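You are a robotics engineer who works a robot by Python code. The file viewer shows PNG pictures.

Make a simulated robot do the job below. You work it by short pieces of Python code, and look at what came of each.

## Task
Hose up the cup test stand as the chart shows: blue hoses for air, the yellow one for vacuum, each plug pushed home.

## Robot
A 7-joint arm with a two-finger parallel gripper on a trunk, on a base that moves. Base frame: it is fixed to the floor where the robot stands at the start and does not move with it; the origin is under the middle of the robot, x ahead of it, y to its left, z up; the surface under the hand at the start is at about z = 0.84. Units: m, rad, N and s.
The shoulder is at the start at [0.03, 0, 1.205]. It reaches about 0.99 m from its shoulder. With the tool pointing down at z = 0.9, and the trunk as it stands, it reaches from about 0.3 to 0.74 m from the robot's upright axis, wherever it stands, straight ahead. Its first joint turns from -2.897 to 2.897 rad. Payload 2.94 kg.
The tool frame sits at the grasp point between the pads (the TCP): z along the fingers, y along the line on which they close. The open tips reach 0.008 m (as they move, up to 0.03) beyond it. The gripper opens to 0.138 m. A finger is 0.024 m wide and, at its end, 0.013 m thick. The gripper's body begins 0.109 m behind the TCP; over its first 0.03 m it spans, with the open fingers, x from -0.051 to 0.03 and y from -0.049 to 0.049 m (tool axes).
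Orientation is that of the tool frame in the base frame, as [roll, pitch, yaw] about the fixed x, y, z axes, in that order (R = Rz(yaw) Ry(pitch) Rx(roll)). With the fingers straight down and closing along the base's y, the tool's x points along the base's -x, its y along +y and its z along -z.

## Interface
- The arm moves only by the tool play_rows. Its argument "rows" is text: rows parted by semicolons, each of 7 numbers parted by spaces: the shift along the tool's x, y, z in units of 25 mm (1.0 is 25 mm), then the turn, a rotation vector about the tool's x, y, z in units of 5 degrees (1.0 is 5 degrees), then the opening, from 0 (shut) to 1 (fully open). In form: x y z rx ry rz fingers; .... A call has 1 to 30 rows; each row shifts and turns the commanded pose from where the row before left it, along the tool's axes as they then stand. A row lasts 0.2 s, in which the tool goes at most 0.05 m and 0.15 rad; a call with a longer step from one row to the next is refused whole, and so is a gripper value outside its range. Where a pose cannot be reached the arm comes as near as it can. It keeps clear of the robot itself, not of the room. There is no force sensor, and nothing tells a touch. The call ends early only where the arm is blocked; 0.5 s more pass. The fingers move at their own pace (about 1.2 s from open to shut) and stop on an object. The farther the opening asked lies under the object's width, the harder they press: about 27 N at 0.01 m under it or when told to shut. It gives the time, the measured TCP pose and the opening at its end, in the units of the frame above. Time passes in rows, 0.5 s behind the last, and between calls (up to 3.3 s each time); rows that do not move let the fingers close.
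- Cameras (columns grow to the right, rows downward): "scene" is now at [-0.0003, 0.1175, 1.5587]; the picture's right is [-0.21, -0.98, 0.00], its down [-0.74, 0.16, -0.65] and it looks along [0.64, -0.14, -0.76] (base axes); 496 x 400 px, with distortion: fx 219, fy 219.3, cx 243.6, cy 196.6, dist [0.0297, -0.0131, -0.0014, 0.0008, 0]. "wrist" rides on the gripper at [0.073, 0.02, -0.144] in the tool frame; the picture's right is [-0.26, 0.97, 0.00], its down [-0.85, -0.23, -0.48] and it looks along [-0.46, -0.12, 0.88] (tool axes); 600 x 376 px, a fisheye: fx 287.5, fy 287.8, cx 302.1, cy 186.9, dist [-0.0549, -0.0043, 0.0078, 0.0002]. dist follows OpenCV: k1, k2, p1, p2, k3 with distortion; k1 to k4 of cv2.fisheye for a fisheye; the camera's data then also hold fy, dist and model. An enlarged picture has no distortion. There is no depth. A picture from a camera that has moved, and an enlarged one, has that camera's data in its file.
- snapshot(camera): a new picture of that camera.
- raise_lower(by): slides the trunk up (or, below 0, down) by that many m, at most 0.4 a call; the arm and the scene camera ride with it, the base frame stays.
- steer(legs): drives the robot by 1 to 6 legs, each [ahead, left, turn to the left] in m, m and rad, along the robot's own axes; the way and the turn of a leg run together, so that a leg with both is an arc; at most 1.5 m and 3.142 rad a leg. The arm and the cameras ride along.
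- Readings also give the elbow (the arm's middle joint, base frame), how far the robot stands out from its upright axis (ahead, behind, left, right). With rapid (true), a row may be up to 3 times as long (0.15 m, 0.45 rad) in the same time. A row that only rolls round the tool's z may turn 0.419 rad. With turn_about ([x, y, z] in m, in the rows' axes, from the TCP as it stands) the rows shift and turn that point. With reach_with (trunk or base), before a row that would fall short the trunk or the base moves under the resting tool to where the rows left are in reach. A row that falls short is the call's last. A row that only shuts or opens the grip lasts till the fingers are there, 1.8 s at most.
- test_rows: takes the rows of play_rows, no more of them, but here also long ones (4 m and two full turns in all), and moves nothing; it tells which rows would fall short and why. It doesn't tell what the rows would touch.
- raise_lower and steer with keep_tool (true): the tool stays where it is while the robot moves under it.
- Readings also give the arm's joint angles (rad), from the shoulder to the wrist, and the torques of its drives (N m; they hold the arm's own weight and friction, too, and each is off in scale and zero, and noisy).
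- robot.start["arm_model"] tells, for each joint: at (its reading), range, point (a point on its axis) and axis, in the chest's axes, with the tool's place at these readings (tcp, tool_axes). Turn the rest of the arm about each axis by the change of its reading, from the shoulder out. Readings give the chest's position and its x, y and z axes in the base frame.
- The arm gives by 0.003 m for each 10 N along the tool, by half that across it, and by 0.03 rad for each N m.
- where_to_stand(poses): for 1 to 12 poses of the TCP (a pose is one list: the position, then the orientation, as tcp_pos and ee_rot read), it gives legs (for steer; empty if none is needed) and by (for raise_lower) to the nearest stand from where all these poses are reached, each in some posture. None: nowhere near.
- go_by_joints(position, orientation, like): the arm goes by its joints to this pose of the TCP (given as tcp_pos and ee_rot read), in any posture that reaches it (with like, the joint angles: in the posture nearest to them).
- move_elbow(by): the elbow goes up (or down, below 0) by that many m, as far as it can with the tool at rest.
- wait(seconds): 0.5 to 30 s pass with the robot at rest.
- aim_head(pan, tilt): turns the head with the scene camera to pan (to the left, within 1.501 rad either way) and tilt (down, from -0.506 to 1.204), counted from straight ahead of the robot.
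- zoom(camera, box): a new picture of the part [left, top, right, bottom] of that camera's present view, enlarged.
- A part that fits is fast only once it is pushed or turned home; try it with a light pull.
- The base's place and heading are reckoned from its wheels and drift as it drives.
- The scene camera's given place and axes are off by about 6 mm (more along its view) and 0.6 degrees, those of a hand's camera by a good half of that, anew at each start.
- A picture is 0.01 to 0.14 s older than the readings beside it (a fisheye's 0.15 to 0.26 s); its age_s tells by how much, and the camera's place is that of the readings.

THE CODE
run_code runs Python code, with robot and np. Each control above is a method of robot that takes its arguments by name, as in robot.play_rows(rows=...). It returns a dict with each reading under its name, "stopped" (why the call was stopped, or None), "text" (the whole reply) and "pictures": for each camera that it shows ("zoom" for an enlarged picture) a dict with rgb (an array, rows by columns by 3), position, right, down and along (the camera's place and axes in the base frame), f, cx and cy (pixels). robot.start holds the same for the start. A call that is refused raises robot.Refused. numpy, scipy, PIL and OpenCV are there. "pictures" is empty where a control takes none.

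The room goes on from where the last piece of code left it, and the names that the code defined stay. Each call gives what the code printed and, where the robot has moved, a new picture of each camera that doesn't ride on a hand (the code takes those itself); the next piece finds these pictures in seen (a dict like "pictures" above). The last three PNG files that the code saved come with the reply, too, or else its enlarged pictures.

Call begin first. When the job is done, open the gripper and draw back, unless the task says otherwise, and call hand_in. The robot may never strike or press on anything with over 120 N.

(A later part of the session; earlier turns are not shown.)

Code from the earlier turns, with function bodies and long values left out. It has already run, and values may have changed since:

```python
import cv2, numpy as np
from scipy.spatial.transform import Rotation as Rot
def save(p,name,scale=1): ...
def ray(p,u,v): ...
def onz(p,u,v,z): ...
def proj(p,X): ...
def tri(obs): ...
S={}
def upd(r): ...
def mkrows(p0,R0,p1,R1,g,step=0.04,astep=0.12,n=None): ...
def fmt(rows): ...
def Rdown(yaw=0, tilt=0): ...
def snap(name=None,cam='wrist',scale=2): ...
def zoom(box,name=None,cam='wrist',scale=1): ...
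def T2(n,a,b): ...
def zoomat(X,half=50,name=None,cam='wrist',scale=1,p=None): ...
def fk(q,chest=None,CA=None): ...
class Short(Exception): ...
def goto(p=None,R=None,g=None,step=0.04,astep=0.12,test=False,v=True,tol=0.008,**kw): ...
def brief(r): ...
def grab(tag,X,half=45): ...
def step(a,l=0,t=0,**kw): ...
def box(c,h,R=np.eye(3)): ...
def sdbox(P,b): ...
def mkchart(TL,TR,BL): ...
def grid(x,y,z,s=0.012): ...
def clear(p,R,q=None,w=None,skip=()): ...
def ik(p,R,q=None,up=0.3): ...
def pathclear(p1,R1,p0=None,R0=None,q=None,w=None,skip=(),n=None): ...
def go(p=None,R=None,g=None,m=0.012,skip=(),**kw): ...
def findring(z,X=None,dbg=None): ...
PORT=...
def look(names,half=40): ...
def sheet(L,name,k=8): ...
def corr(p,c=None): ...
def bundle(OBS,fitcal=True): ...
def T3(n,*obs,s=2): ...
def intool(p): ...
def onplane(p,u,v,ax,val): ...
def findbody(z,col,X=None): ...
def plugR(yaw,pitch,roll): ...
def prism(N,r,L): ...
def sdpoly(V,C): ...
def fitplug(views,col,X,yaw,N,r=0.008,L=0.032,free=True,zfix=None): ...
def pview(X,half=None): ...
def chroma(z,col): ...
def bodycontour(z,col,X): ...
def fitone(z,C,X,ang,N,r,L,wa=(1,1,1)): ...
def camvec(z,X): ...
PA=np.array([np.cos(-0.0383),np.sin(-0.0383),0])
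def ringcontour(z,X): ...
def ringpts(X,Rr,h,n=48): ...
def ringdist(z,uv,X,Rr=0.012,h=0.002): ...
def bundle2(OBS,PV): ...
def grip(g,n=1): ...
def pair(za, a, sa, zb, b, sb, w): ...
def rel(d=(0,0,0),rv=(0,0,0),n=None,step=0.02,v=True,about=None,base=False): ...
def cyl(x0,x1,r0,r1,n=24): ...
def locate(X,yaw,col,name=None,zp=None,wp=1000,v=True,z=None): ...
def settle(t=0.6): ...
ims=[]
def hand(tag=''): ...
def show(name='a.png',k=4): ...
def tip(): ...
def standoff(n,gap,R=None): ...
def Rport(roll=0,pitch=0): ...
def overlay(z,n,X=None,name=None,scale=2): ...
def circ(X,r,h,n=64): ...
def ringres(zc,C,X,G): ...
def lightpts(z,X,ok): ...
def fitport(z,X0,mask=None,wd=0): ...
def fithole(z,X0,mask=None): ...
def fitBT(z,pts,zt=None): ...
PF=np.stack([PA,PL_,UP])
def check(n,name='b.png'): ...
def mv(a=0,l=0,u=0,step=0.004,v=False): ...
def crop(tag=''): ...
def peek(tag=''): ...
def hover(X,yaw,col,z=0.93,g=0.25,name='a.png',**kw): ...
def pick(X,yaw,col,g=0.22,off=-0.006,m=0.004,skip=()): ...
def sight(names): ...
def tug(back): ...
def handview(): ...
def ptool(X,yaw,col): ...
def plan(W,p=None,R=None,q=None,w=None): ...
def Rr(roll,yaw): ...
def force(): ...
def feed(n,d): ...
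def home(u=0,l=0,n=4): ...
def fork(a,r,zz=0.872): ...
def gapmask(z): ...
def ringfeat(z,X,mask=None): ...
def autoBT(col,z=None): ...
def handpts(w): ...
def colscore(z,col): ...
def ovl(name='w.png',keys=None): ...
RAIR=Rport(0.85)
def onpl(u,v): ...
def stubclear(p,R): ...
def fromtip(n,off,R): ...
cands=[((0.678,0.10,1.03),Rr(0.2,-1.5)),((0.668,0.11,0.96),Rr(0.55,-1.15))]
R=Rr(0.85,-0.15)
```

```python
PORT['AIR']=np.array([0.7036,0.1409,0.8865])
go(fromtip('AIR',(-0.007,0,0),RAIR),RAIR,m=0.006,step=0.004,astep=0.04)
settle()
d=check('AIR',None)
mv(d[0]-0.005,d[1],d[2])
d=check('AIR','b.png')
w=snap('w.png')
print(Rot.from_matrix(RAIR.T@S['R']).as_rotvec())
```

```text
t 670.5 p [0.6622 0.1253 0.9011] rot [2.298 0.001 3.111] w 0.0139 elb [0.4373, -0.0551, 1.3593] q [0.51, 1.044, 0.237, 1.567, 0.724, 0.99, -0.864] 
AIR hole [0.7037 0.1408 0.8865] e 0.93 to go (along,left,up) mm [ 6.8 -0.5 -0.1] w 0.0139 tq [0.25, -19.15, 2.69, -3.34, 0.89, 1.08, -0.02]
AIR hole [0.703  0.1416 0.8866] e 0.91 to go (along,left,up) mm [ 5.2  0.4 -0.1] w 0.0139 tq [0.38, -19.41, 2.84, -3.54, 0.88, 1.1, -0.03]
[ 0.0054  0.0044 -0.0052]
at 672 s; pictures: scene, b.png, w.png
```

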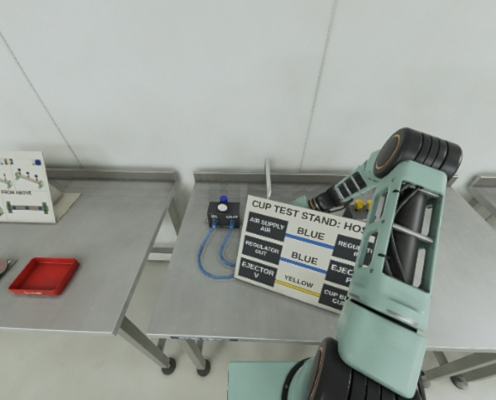

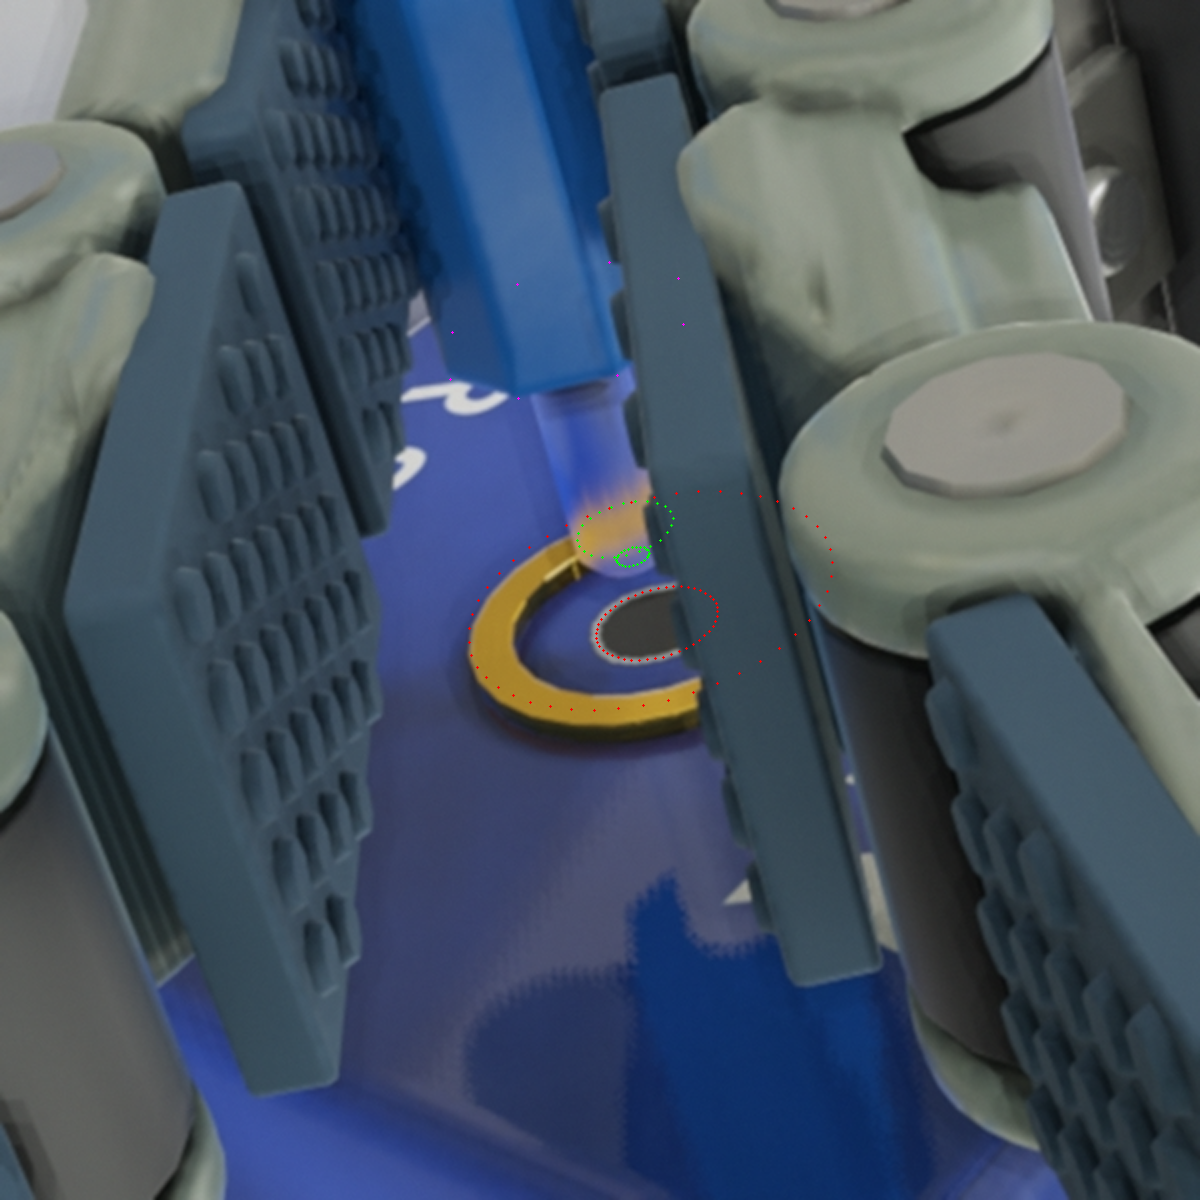

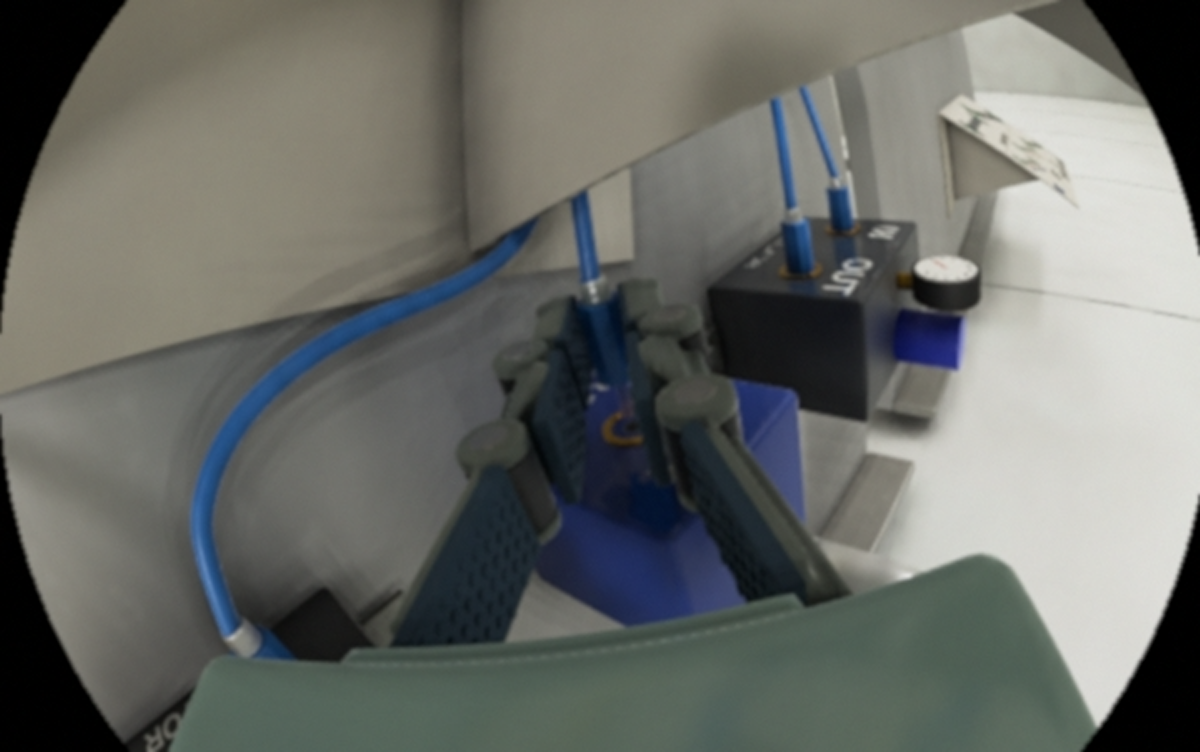

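```python
ims.clear()
feed('AIR',d)
print(S['p'])
```

```text
AIR hole [0.7035 0.1406 0.8862] e 0.91 to go (along,left,up) mm [ 3.8  1.  -0.8] w 0.0139 tq [0.17, -19.34, 2.79, -3.53, 0.9, 1.08, -0.01]
AIR hole [0.7029 0.1416 0.8864] e 0.66 to go (along,left,up) mm [ 2.4  0.4 -0.2] w 0.0139 tq [0.33, -19.46, 2.8, -3.41, 0.89, 1.07, -0.04]
in0 p [0.6675 0.1239 0.9002] rot [2.297, 0.001, 3.11] w 0.0139 tq [0.32, -19.54, 2.84, -3.58, 0.89, 1.05, -0.05]
   F [ 0.2  0.  -0.1]
in1 p [0.6718 0.1255 0.9016] rot [2.297, 0.001, 3.11] w 0.0139 tq [0.46, -19.85, 2.65, -4.07, 1.0, 1.05, -0.01]
   F [ 0.5 -0.4  0.6]
in2 p [0.6745 0.1257 0.9008] rot [2.296, -0.005, 3.116] w 0.0139 tq [1.17, -21.4, 2.78, -5.32, 1.53, 0.73, -0.07]
   F [ 2.7 -1.3  2.2]
in3 p [0.6761 0.125  0.9006] rot [2.297, -0.005, 3.114] w 0.0139 tq [0.92, -21.7, 3.2, -6.3, 2.0, 0.24, -0.05]
   F [ 5.2 -0.6  1.6]
[0.6761 0.125  0.9006]
at 679 s; pictures: scene, a.png
```

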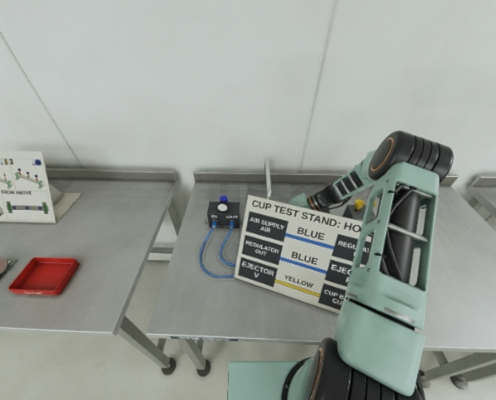

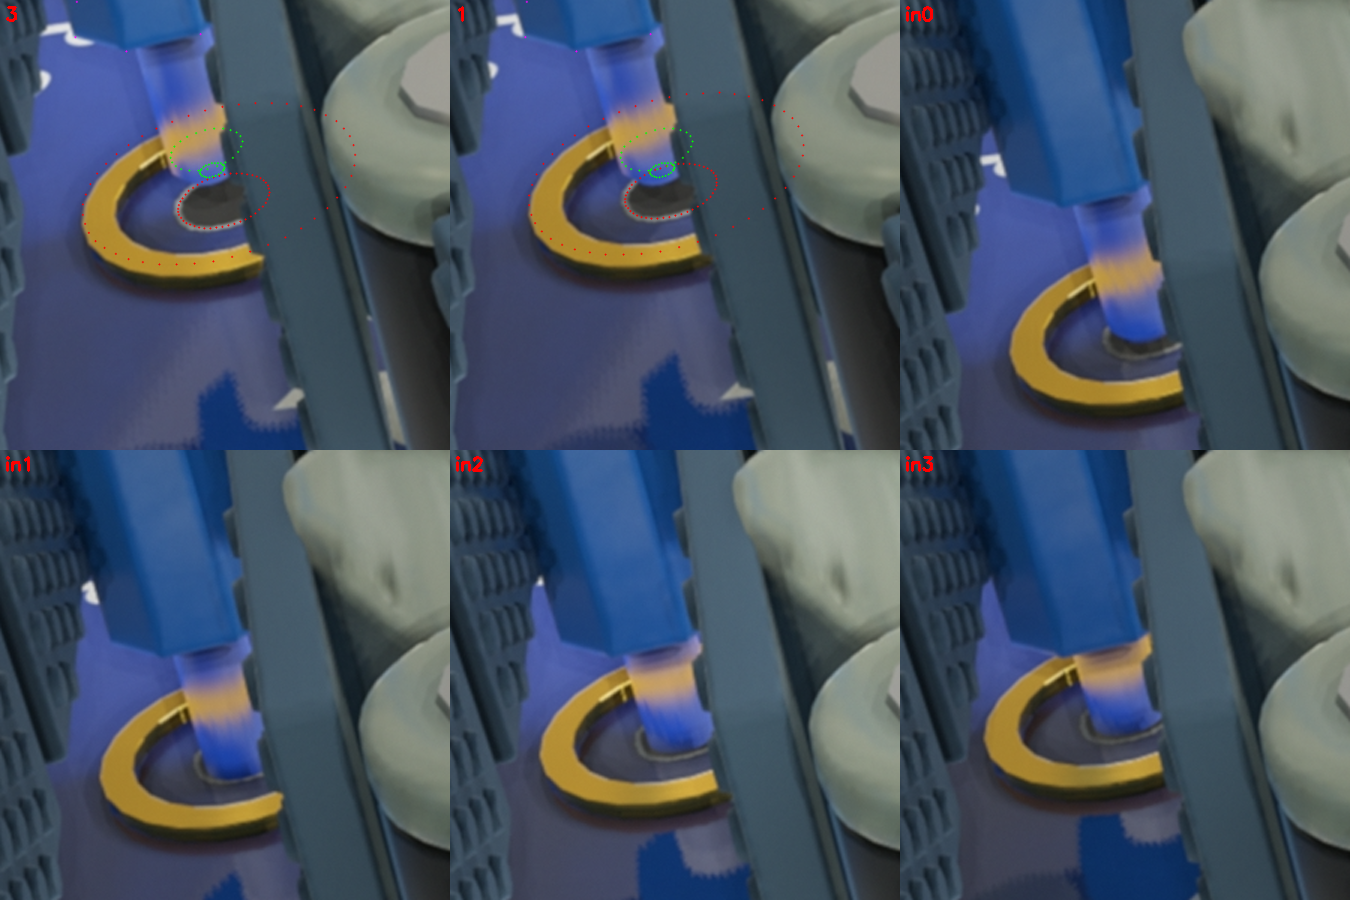

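```python
ims.clear()
mv(0.001,0.0005,-0.0008);peek('c');print(force())
mv(0.002);peek('d');print(force())
show('a.png',2)
```

```text
c p [0.6787 0.1254 0.9   ] rot [2.295, -0.003, 3.113] w 0.0139 tq [1.08, -20.6, 2.76, -5.41, 1.48, 0.33, 0.0]
[ 3.5022 -0.8539  0.3263]
d p [0.6783 0.1248 0.8994] rot [2.295, -0.003, 3.115] w 0.0139 tq [1.45, -21.24, 2.83, -6.33, 1.78, 0.0, 0.0]
[ 5.1539 -1.268   0.6997]
at 681 s; pictures: scene, a.png
```

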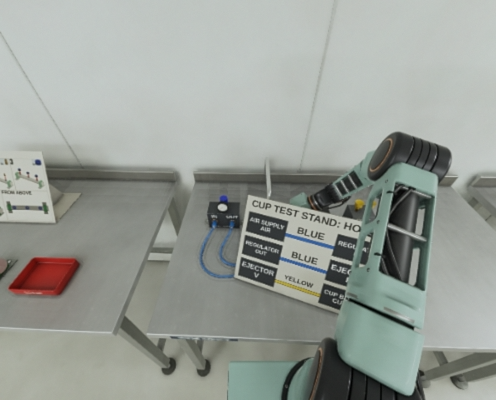

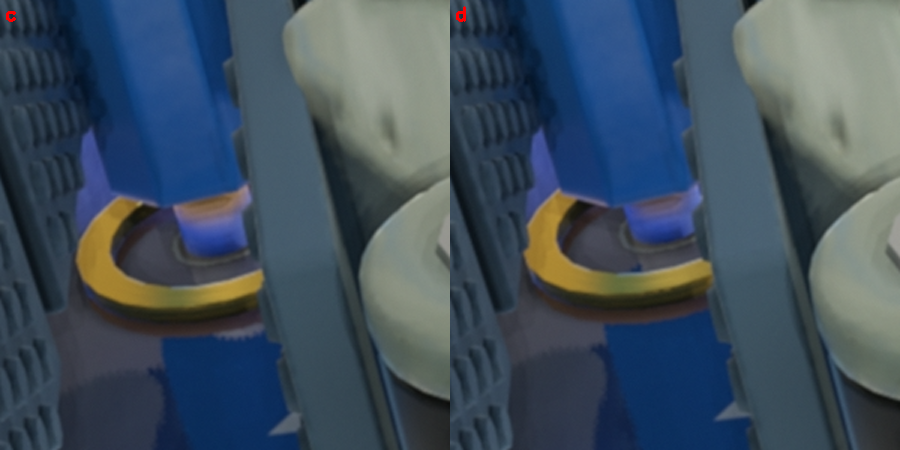

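```python
ims.clear()
grip(0.02);settle();peek('g')
for i in range(4):
    mv(0.003,0.0003 if i==0 else 0,0);peek('b%d'%i);F=force();print('   F',np.round(F,1))
    if F[0]>18: break
show('a.png',3)
```

```text
g p [0.6784 0.1249 0.8995] rot [2.294, -0.005, 3.112] w 0.0139 tq [1.5, -21.38, 2.57, -6.19, 1.79, -0.15, -0.02]
b0 p [0.6811 0.1243 0.8997] rot [2.294, -0.009, 3.115] w 0.0139 tq [1.13, -22.14, 3.23, -7.57, 2.51, -0.83, 0.0]
   F [ 9.1 -0.3 -0.2]
b1 p [0.6819 0.1251 0.9009] rot [2.292, -0.012, 3.117] w 0.0139 tq [0.92, -22.89, 3.56, -9.06, 3.04, -1.3, 0.02]
   F [11.8 -0.  -0.1]
b2 p [0.685  0.1247 0.9002] rot [2.294, -0.011, 3.115] w 0.0139 tq [1.28, -22.55, 3.28, -8.46, 2.77, -1.06, -0.01]
   F [10.4 -0.5  0.3]
b3 p [0.6857 0.1242 0.9011] rot [2.294, -0.013, 3.117] w 0.0139 tq [0.4, -23.26, 4.54, -9.81, 3.73, -1.94, 0.02]
   F [15.2  1.7 -1. ]
at 687 s; pictures: scene, a.png
```

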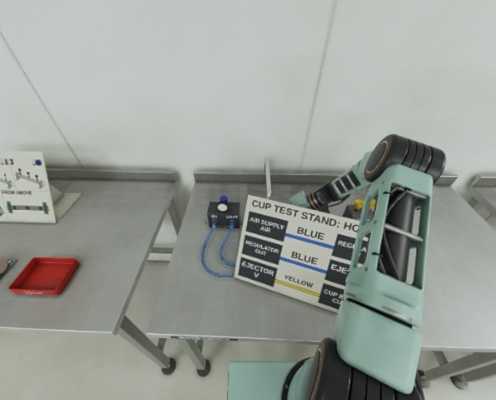

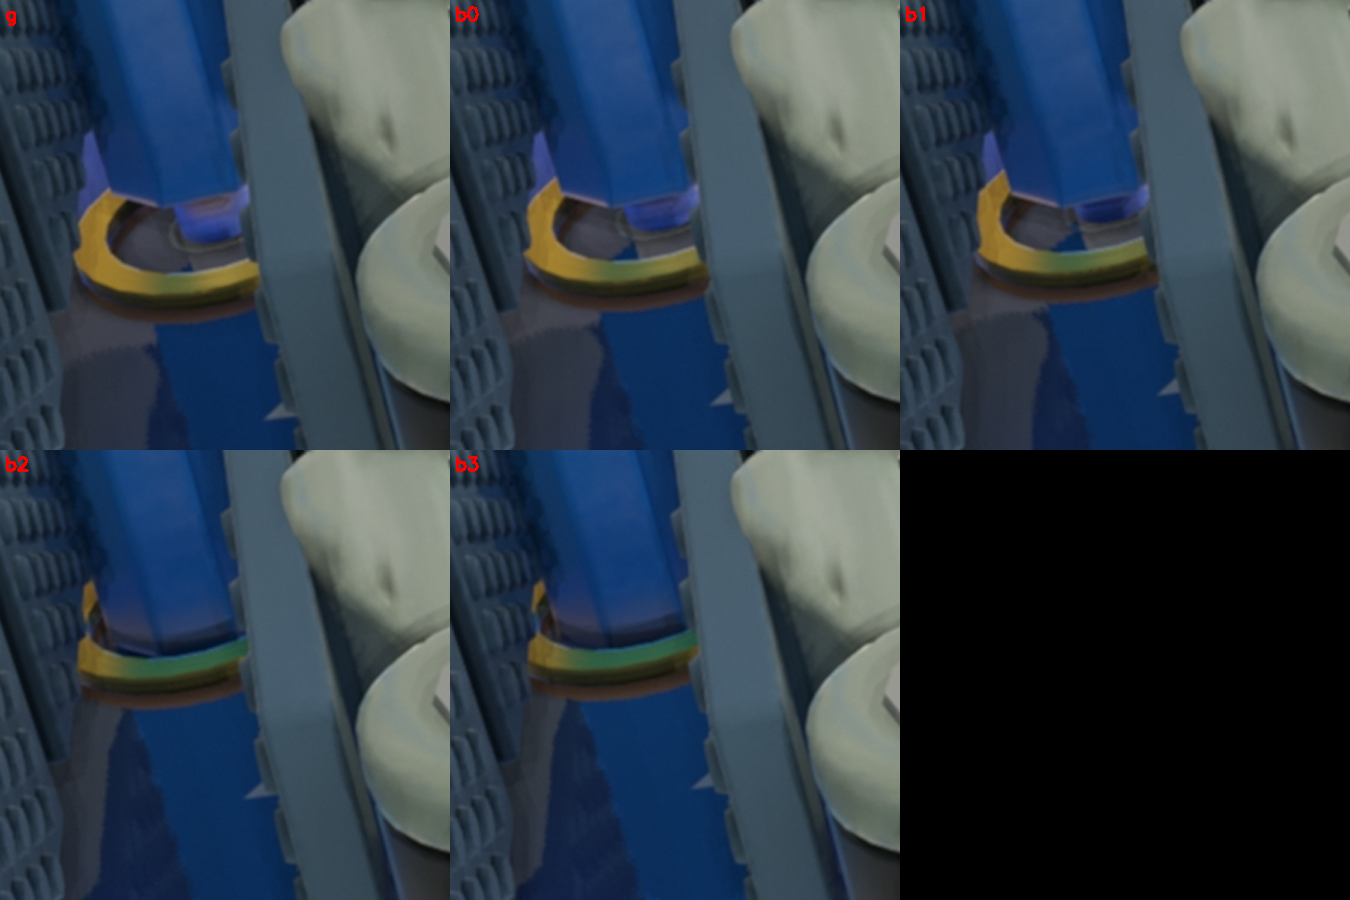

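```python
ims.clear()
tug(0.009)
print(S['p'],force())
show('a.png',3)
```

```text
relax p [0.6852 0.1247 0.9009] rot [2.298, 0.0, 3.105] w 0.0139 tq [-0.42, -19.09, 3.42, -2.52, 0.79, 1.67, -0.06]
pull5 p [0.6841 0.1248 0.9   ] rot [2.297, 0.005, 3.1] w 0.0139 tq [0.2, -17.51, 1.93, 0.23, -0.87, 3.03, -0.04]
back p [0.6843 0.1245 0.9001] rot [2.293, -0.001, 3.106] w 0.0139 tq [0.14, -18.67, 2.29, -3.16, 0.62, 0.75, -0.01]
moved under pull mm -1.1
[0.6843 0.1245 0.9001] [ 0.081   0.1847 -2.2291]
at 691 s; pictures: scene, a.png
```

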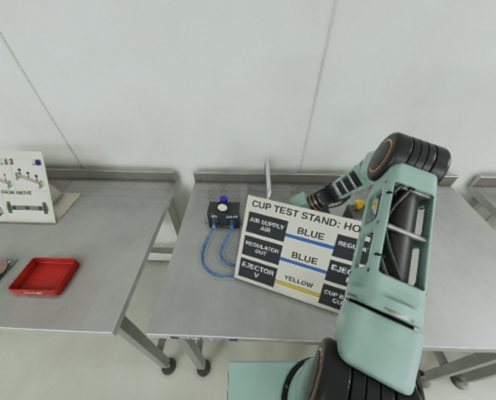

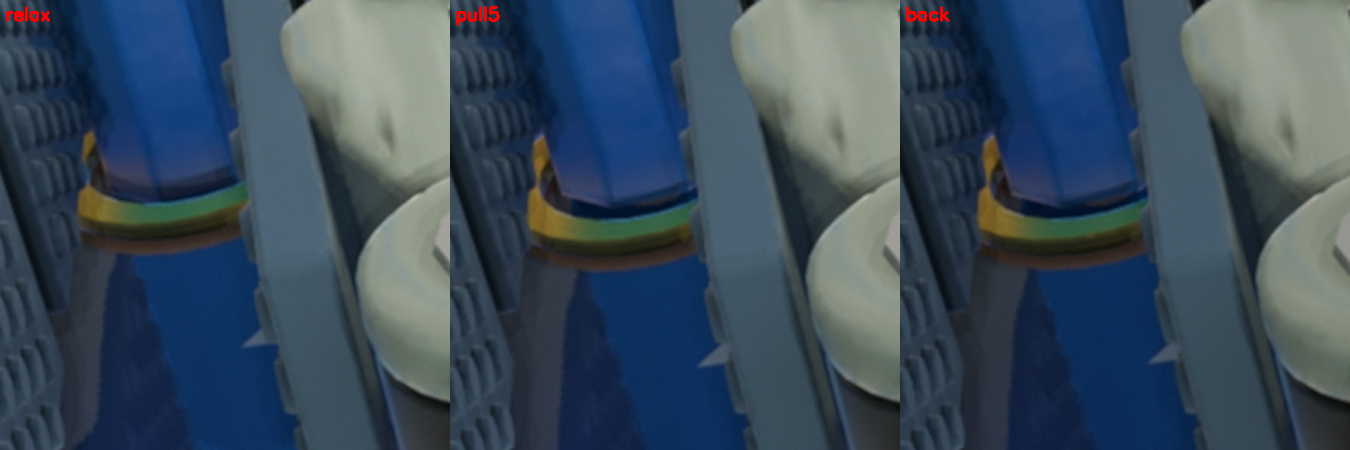

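```python
ims.clear()
for i in range(5):
    mv(0.003);peek('p%d'%i);F=force();print('   F',np.round(F,1))
    if F[0]>20: break
show('a.png',3)
```

```text
p0 p [0.6844 0.1244 0.9002] rot [2.295, -0.006, 3.111] w 0.0139 tq [-0.01, -20.31, 3.21, -5.61, 1.82, -0.13, 0.0]
   F [ 5.5  1.1 -1.6]
p1 p [0.6851 0.1253 0.9008] rot [2.292, -0.008, 3.116] w 0.0139 tq [-0.11, -20.69, 3.48, -7.19, 2.47, -1.26, 0.0]
   F [10.   1.8 -3.5]
p2 p [0.686  0.125  0.9002] rot [2.29, -0.009, 3.118] w 0.0139 tq [-0.09, -21.21, 3.77, -8.78, 3.06, -2.04, 0.03]
   F [13.5  2.1 -4.1]
p3 p [0.6862 0.1249 0.9002] rot [2.29, -0.013, 3.122] w 0.0139 tq [0.07, -22.24, 4.32, -10.93, 3.97, -3.13, 0.04]
   F [18.6  2.6 -4.7]
p4 p [0.6865 0.125  0.9002] rot [2.289, -0.018, 3.13] w 0.0139 tq [-0.14, -23.96, 5.3, -13.24, 5.22, -4.26, 0.04]
   F [24.5  3.7 -4.6]
at 696 s; pictures: scene, a.png
```

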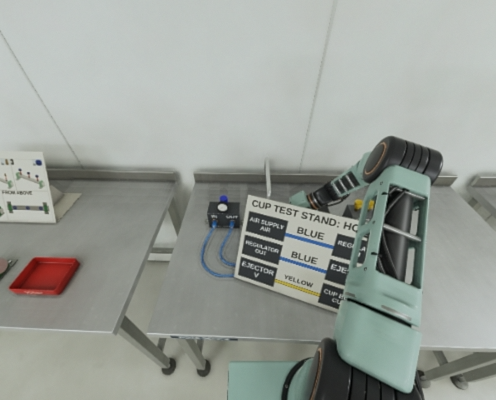

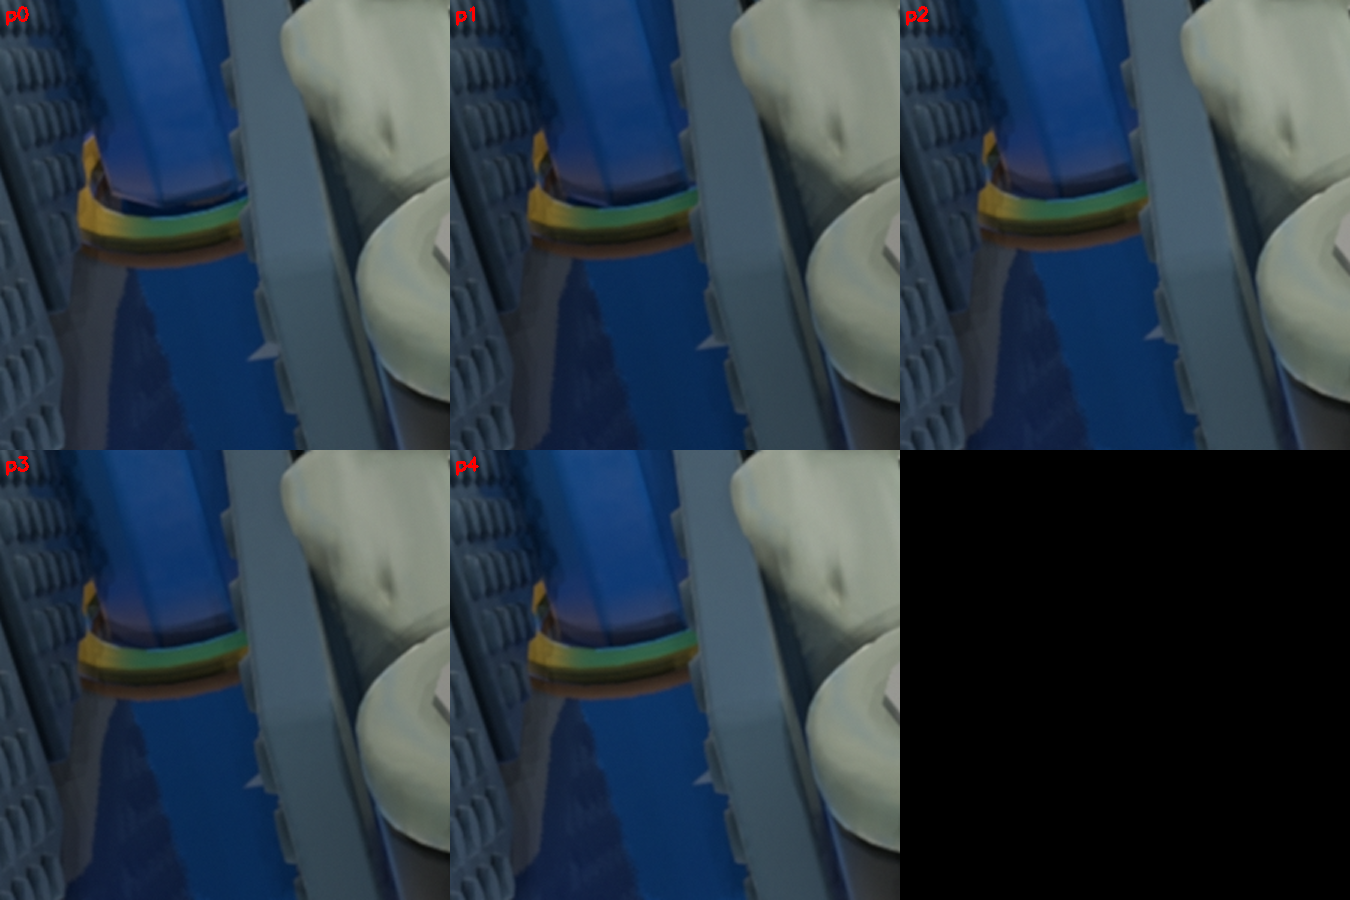

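```python
ims.clear()
mv(-0.0135,-0.0004,0.0008);peek('relax');print(force())
mv(-0.0015);peek('pull');print(force())
mv(-0.0015);peek('pull2');print(force())
mv(0.003);peek('back');print(force())
show('a.png',2)
```

```text
relax p [0.686  0.1253 0.9008] rot [2.296, -0.001, 3.11] w 0.0139 tq [0.66, -19.85, 2.41, -4.14, 0.94, 0.98, -0.04]
[ 0.4758 -0.7942  0.4817]
pull p [0.686  0.1254 0.9008] rot [2.294, -0.001, 3.106] w 0.0139 tq [0.35, -19.34, 2.48, -2.89, 0.5, 1.45, -0.02]
[-1.8723 -0.4979  0.295 ]
pull2 p [0.6859 0.1255 0.9008] rot [2.296, 0.0, 3.105] w 0.0139 tq [1.22, -19.45, 1.73, -1.62, -0.12, 2.38, -0.05]
[-5.9223 -2.4333  2.7147]
back p [0.6859 0.1254 0.9009] rot [2.296, -0.004, 3.108] w 0.0139 tq [0.1, -21.18, 3.44, -4.08, 1.2, 1.51, -0.05]
[ 0.0322 -0.0497  2.7444]
at 700 s; pictures: scene, a.png
```

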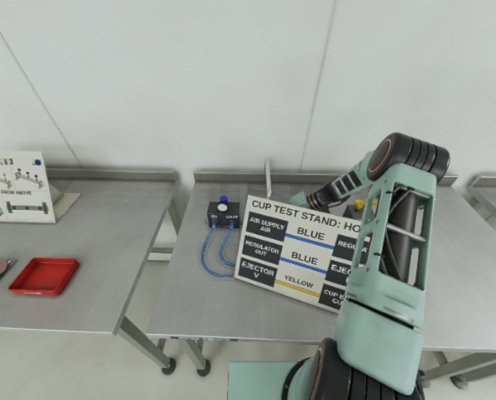

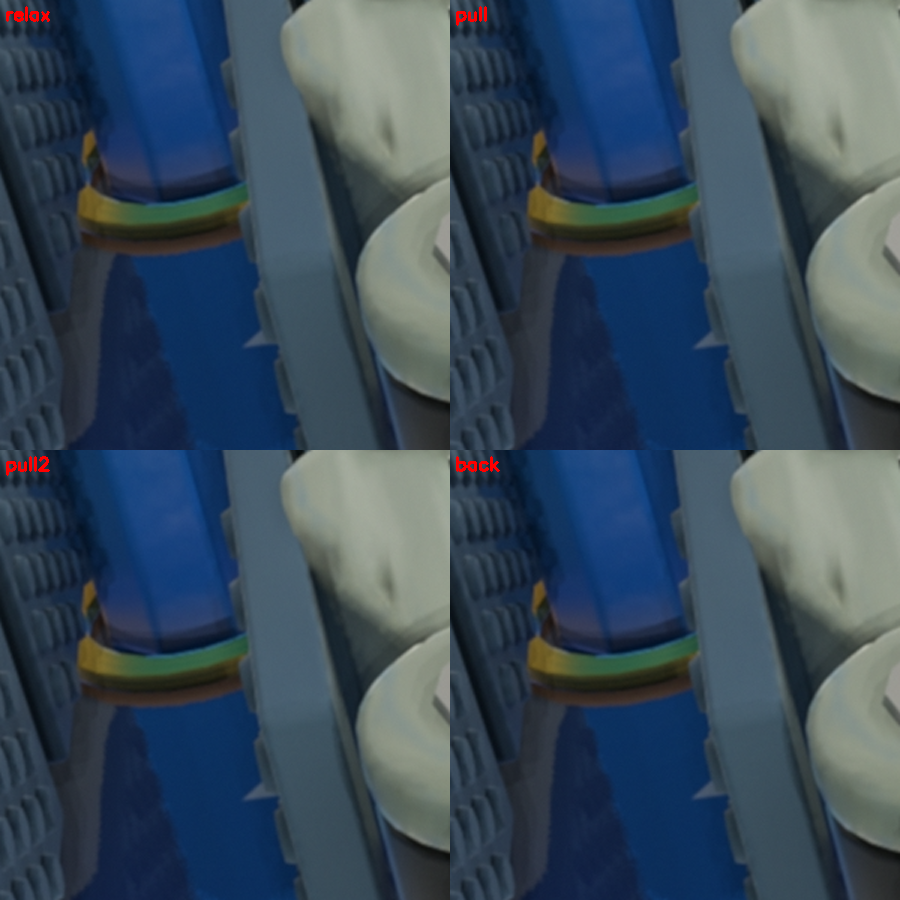

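```python
ims.clear();p0=S['p'].copy();tot=0
for a in (0.004,0.0015,0.0015,0.0015,0.0015):
    mv(-a);tot+=a;peek('%.1f'%(tot*1000));F=force();dp=(S['p']-p0)@PA;print('   F',np.round(F,1),'moved %.1f'%(dp*1000))
    if F[0]<-12 or dp<-0.003: break
show('a.png',3);print(tot)
```

```text
4.0 p [0.6858 0.1255 0.9009] rot [2.3, -0.004, 3.104] w 0.0139 tq [0.3, -19.9, 3.33, -1.74, 0.36, 2.62, -0.07]
   F [-5.1 -0.4  3.6] moved -0.1
5.5 p [0.6857 0.1256 0.9008] rot [2.299, 0.0, 3.1] w 0.0139 tq [0.29, -19.12, 2.59, -0.28, -0.42, 3.41, -0.1]
   F [-9.1 -1.2  4.2] moved -0.2
7.0 p [0.6847 0.1254 0.9009] rot [2.299, 0.0, 3.1] w 0.0139 tq [0.24, -18.78, 2.42, 0.35, -0.57, 3.47, -0.06]
   F [-9.9 -1.1  3.7] moved -1.2
8.5 p [0.6838 0.1259 0.9002] rot [2.297, 0.002, 3.102] w 0.0139 tq [0.96, -18.88, 1.87, -0.04, -0.69, 3.29, -0.05]
   F [-9.7 -2.4  3.8] moved -2.1
10.0 p [0.6821 0.1264 0.9006] rot [2.297, 0.002, 3.102] w 0.0139 tq [0.88, -18.83, 1.92, -0.04, -0.69, 3.23, -0.04]
   F [-9.6 -2.2  3.5] moved -3.8
0.009999999999999998
at 706 s; pictures: scene, a.png
```

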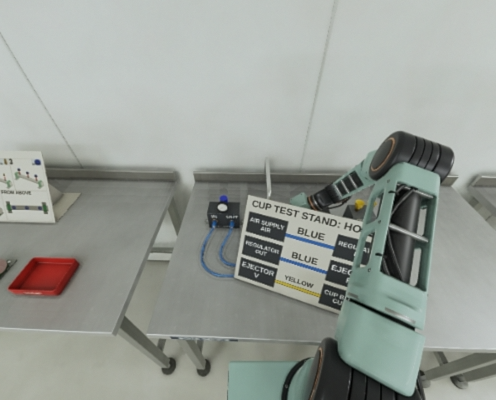

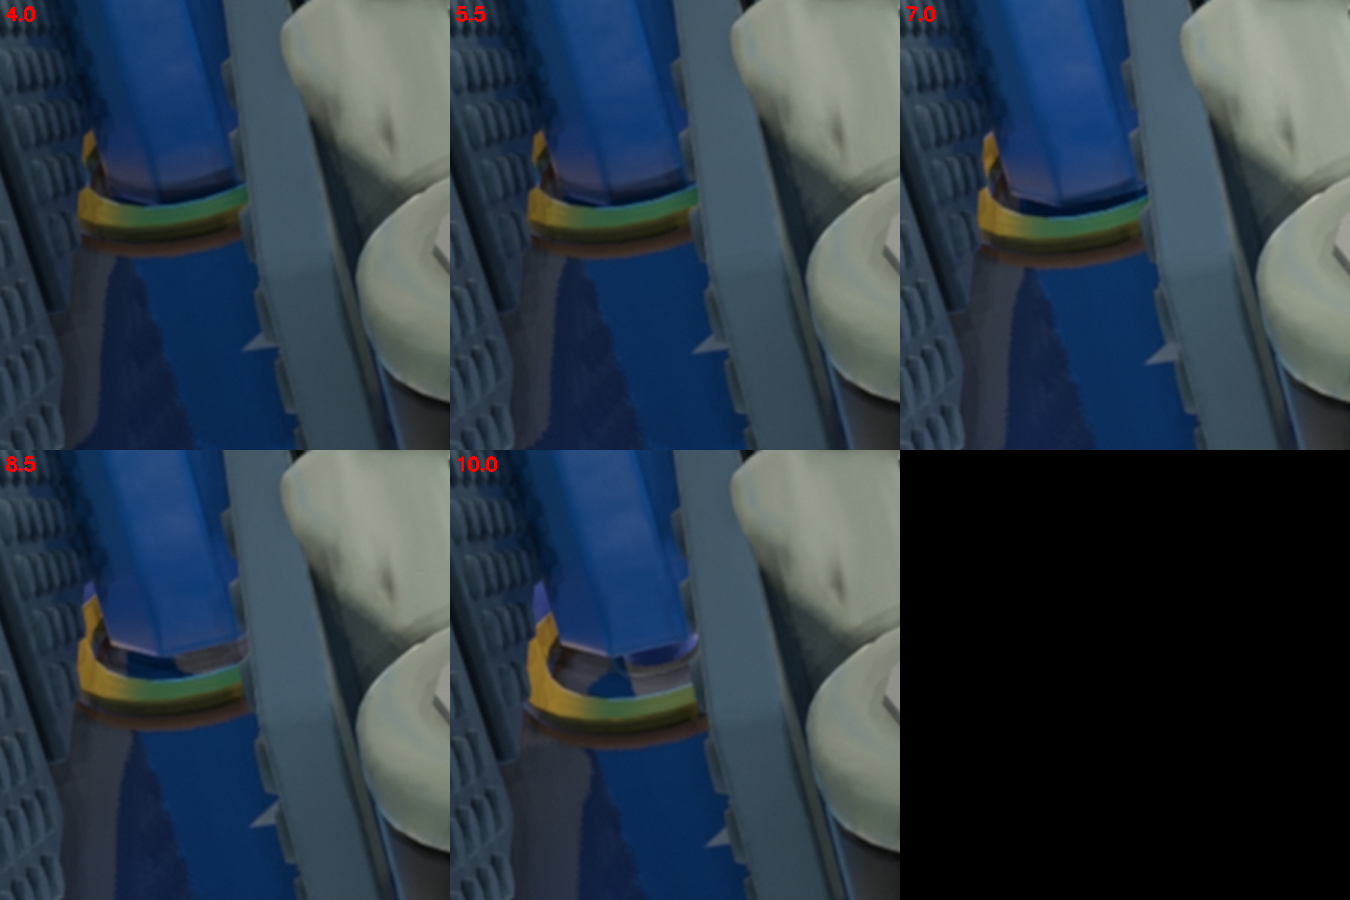

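```python
ims.clear()
mv(0.008,0.0003,-0.0006);print(force())
for i in range(7):
    mv(0.003);peek('p%d'%i);F=force();print('   F',np.round(F,1))
    if F[0]>20: break
show('a.png',3)
```

```text
[ 6.6348  1.6425 -0.019 ]
p0 p [0.6833 0.1264 0.9   ] rot [2.294, -0.011, 3.118] w 0.0139 tq [-0.41, -22.01, 4.27, -8.19, 2.99, -0.76, -0.02]
   F [10.4  2.1 -0.3]
p1 p [0.6865 0.1254 0.9006] rot [2.297, -0.011, 3.117] w 0.0139 tq [0.16, -22.17, 4.38, -7.99, 2.92, -0.78, -0.04]
   F [10.2  1.5  0. ]
p2 p [0.6867 0.1268 0.9019] rot [2.293, -0.013, 3.121] w 0.0139 tq [0.05, -22.75, 4.86, -9.52, 3.58, -1.65, -0.03]
   F [14.   2.2 -0.9]
p3 p [0.6869 0.1267 0.902 ] rot [2.293, -0.016, 3.124] w 0.0139 tq [-0.02, -23.96, 5.35, -11.68, 4.6, -2.75, 0.02]
   F [19.3  2.9 -1.3]
p4 p [0.6871 0.1266 0.9019] rot [2.289, -0.021, 3.13] w 0.0139 tq [0.01, -25.05, 5.91, -13.79, 5.6, -4.16, 0.02]
   F [25.3  3.8 -2.8]
at 712 s; pictures: scene, a.png
```

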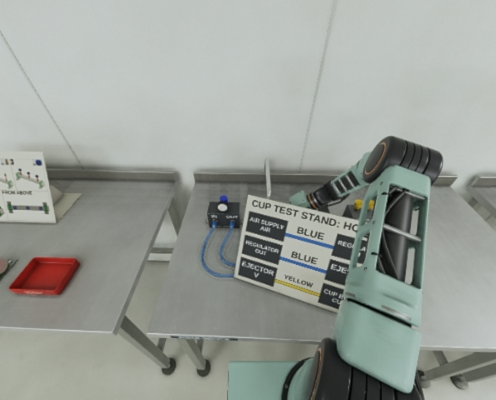

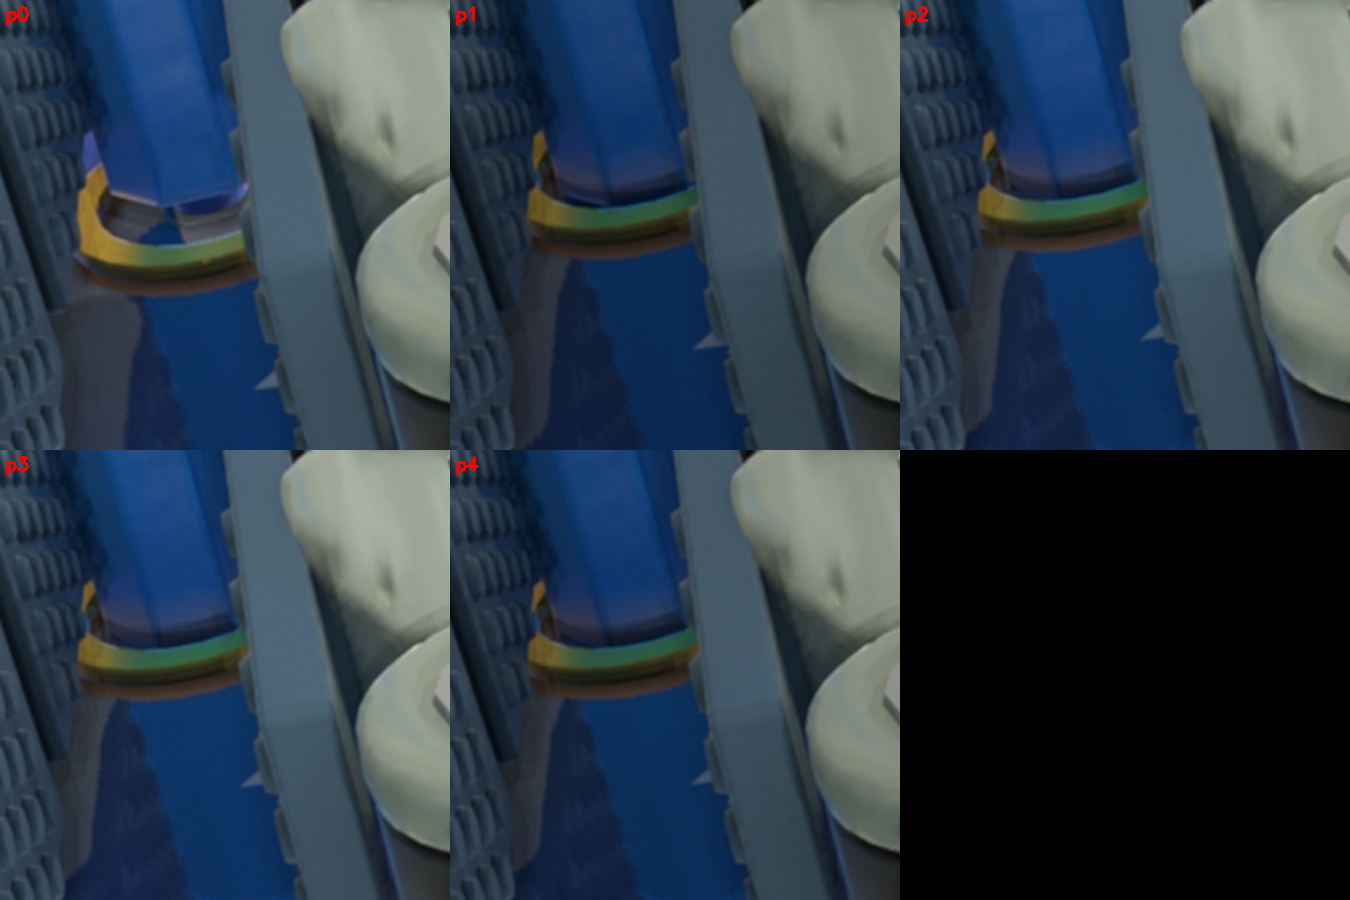

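```python
ims.clear()
mv(-0.0135,-0.0003,0.0);peek('relax');print(force())
grip(0.22);settle();peek('open');hand('open');print(S['p'])
show('a.png',3)
p1=S['p']-S['R'][:,2]*0.030-PA*0.004
R2=Rr(0.8,-0.35)
Wout=[(p1,S['R']),((0.668,0.10,0.935),Rr(0.75,-0.6)),((0.668,0.105,0.965),Rr(0.55,-1.15)),((0.678,0.10,1.03),Rr(0.2,-1.5)),((0.69,0.12,1.08),Rdown(-1.55))]
plan(Wout)
```

```text
relax p [0.6864 0.1272 0.9016] rot [2.295, -0.003, 3.109] w 0.0139 tq [0.23, -19.86, 2.96, -3.48, 1.0, 1.13, -0.03]
[0.2205 0.2045 0.3508]
open p [0.6864 0.1272 0.9016] rot [2.295, -0.003, 3.109] w 0.0299 tq [0.21, -19.73, 2.78, -3.81, 0.89, 1.02, -0.02]
[0.6864 0.1272 0.9016]
[0.6817 0.1049 0.9215] [(0.0026, 'fing', 'air', 0.0), (0.0083, 'body', 'sil', 0.0), (0.013, 'fing', 'ej', 0.25)] e0.0001 [ 0.52  1.04  0.23  1.47  0.69  1.08 -0.8 ]
[0.668 0.1   0.935] [(0.0087, 'fing', 'air', 0.38), (0.0122, 'body', 'sil', 0.0), (0.0159, 'fing', 'ej', 0.0)] e0.0000 [ 0.41  0.93  0.09  1.58  0.76  1.05 -0.27]
[0.668 0.105 0.965] [(0.0099, 'fing', 'air', 0.12), (0.0179, 'cam', 'chart', 0.12), (0.0283, 'brk', 'chart', 0.0)] e0.0000 [ 0.19  0.78 -0.1   1.65  0.74  1.    0.39]
[0.678 0.1   1.03 ] [(0.019, 'fing', 'air', 0.0), (0.0266, 'body', 'chart', 0.43), (0.029, 'fing', 'pipe', 0.57)] e0.0000 [-0.15  0.63 -0.36  1.62  0.49  1.    1.08]
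[0.69 0.12 1.08] [(0.0268, 'fing', 'pipe', 0.33), (0.0332, 'fing', 'pipe2', 0.5), (0.0431, 'fing', 'chart', 0.5)] e0.0000 [-0.36  0.6  -0.47  1.52  0.3   1.09  1.38]
at 715 s; pictures: scene, a.png
```

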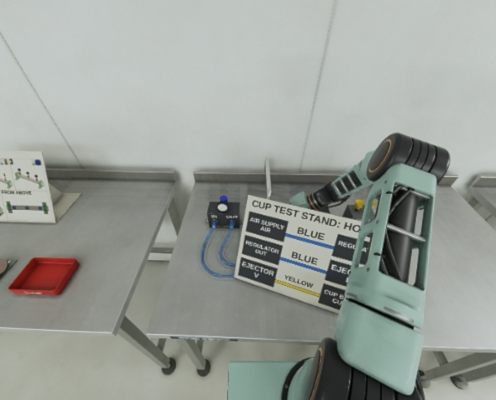

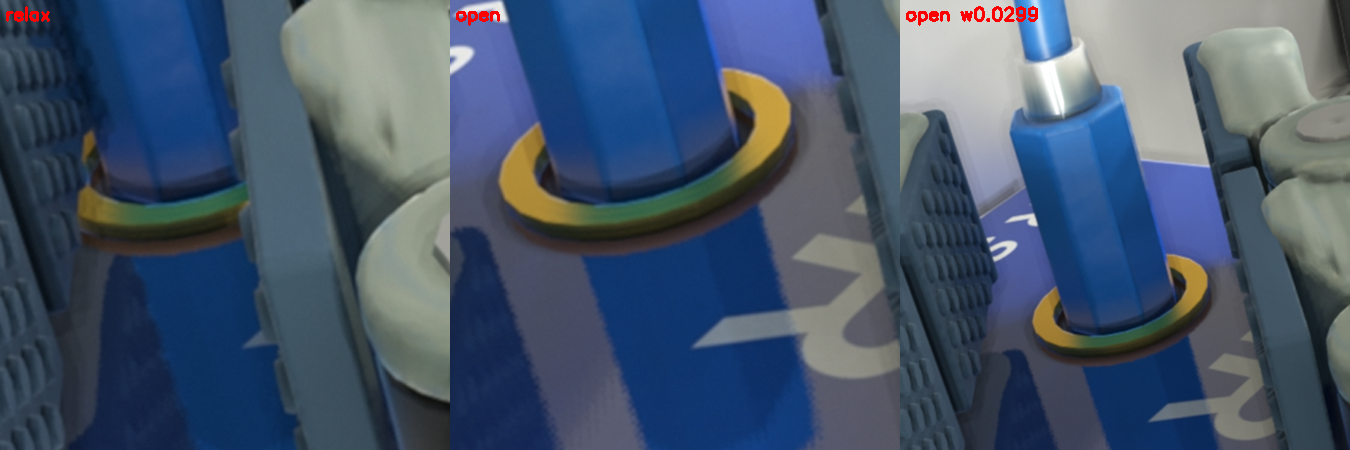

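```python
go(*Wout[0],m=0.0,step=0.01);settle()
zA=zoomat(PORT['AIR']-PA*0.012,50,'a.png')
for p,R in Wout[1:]: go(p,R,m=0.005,step=0.015,astep=0.08)
settle()
w=snap('w.png')
```

```text
t 716.3 p [0.6806 0.1032 0.9196] rot [ 2.295 -0.003  3.109] w 0.0299 elb [0.4383, -0.0578, 1.3577] q [0.518, 1.047, 0.227, 1.471, 0.688, 1.075, -0.801] 
t 718.9 p [0.6684 0.1011 0.9353] rot [ 2.475 -0.361  2.673] w 0.0299 elb [0.4307, -0.0241, 1.3937] q [0.417, 0.925, 0.094, 1.581, 0.757, 1.038, -0.272] 
t 720.9 p [0.6681 0.1026 0.9647] rot [ 2.878 -0.493  2.056] w 0.0299 elb [0.42, 0.0385, 1.4382] q [0.204, 0.78, -0.089, 1.646, 0.733, 1.004, 0.396] 
t 722.7 p [0.6782 0.1008 1.0312] rot [ 3.125 -0.199  1.64 ] w 0.0299 elb [0.3839, 0.1205, 1.4777] q [-0.145, 0.628, -0.347, 1.618, 0.48, 1.002, 1.096] 
t 724.0 p [0.6876 0.12   1.0777] rot [3.138 0.003 1.592] w 0.0299 elb [0.3675, 0.1653, 1.4863] q [-0.353, 0.597, -0.459, 1.531, 0.284, 1.077, 1.388]
at 725 s; pictures: scene, a.png, w.png
```

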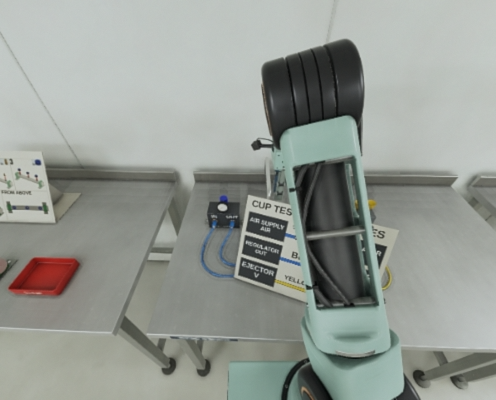

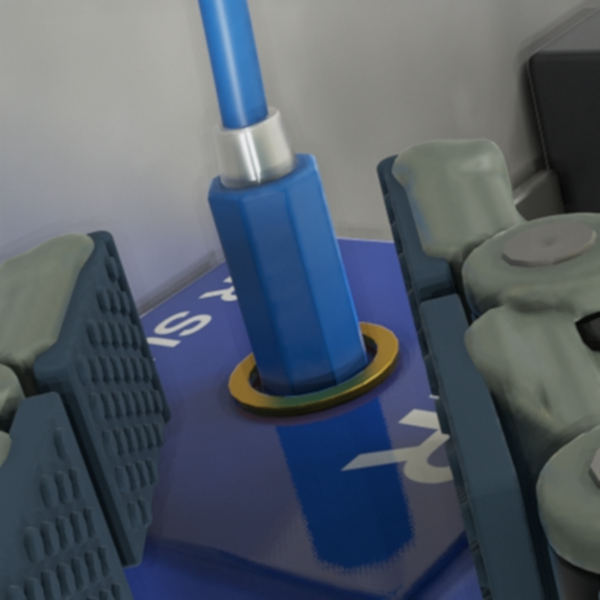

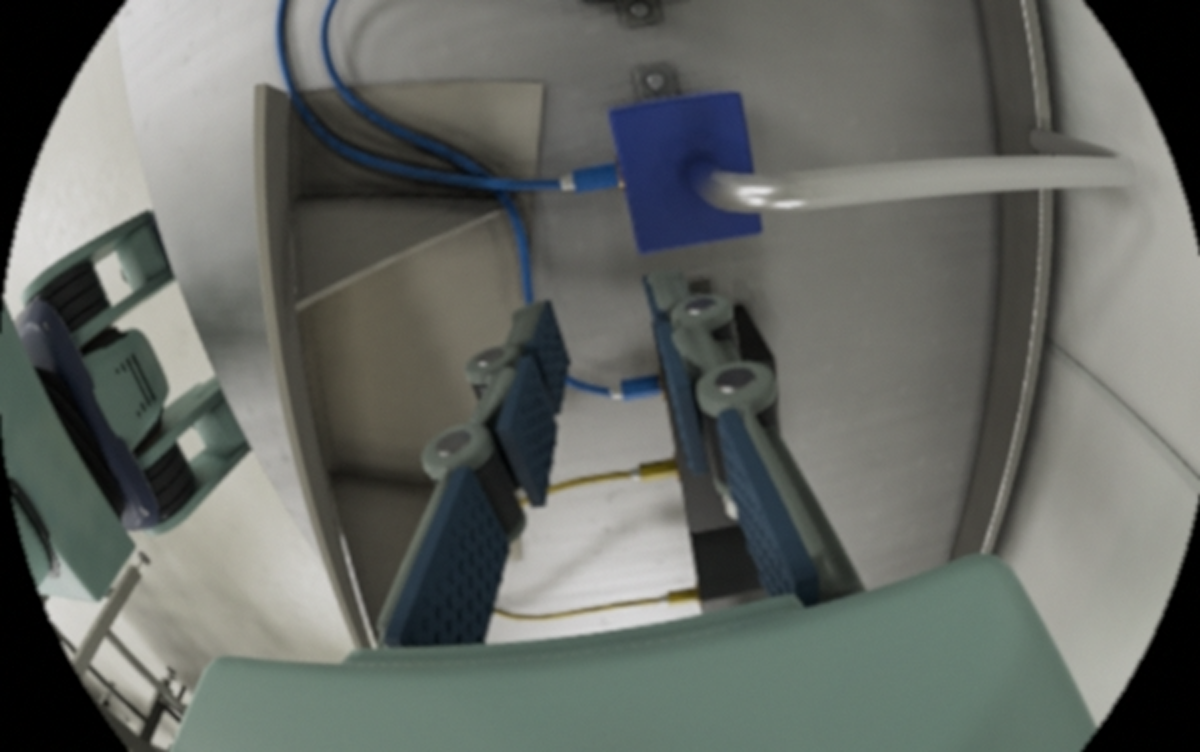

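```python
def viewpose(n,yaw=-1.55,z=1.0,back=0.025,lat=0.0):
    R=Rdown(yaw);c=PORT[n]-PA*back+PF[1]*lat
    off=R@np.array([0.073,0.02,-0.144])
    return np.r_[(c-off)[:2],z],R
VP={'AIR':viewpose('AIR',z=1.02),'P':viewpose('P',z=1.02),'V':viewpose('V',z=1.02),'CUPS':viewpose('CUPS',z=1.04,lat=0.03)}
plan(list(VP.values()))
print(robot.test_rows(rows=fmt(mkrows(S['p'],S['R'],*VP['CUPS'],S['g'],0.04,0.12)))['text'])
```

```text
[0.6601 0.0685 1.02  ] [(0.0312, 'fing', 'chart', 1.0), (0.0331, 'body', 'chart', 1.0), (0.0361, 'fing', 'pipe', 0.22)] e0.0000 [-0.26  0.61 -0.45  1.7   0.32  0.91  1.25]
[ 0.6537 -0.075   1.02  ] [(0.0312, 'fing', 'chart', 0.0), (0.0331, 'body', 'chart', 0.0), (0.0374, 'fing', 'sil', 0.6)] e0.0001 [ 0.01  0.66 -0.46  1.61  0.34  0.95  0.97]
[ 0.6513 -0.1458  1.02  ] [(0.0413, 'fing', 'sil', 0.0), (0.043, 'fing', 'cups', 1.0), (0.0659, 'body', 'chart', 0.0)] e0.0001 [ 0.16  0.72 -0.45  1.5   0.35  1.    0.86]
[ 0.6448 -0.27    1.04  ] [(0.0333, 'fing', 'cups', 0.23), (0.0722, 'fing', 'cup', 0.15), (0.0755, 'fing', 'ej', 0.0)] e0.0000 [ 0.4   0.86 -0.45  1.18  0.37  1.18  0.71]
every row is in reach
at 725 s; pictures: scene
```

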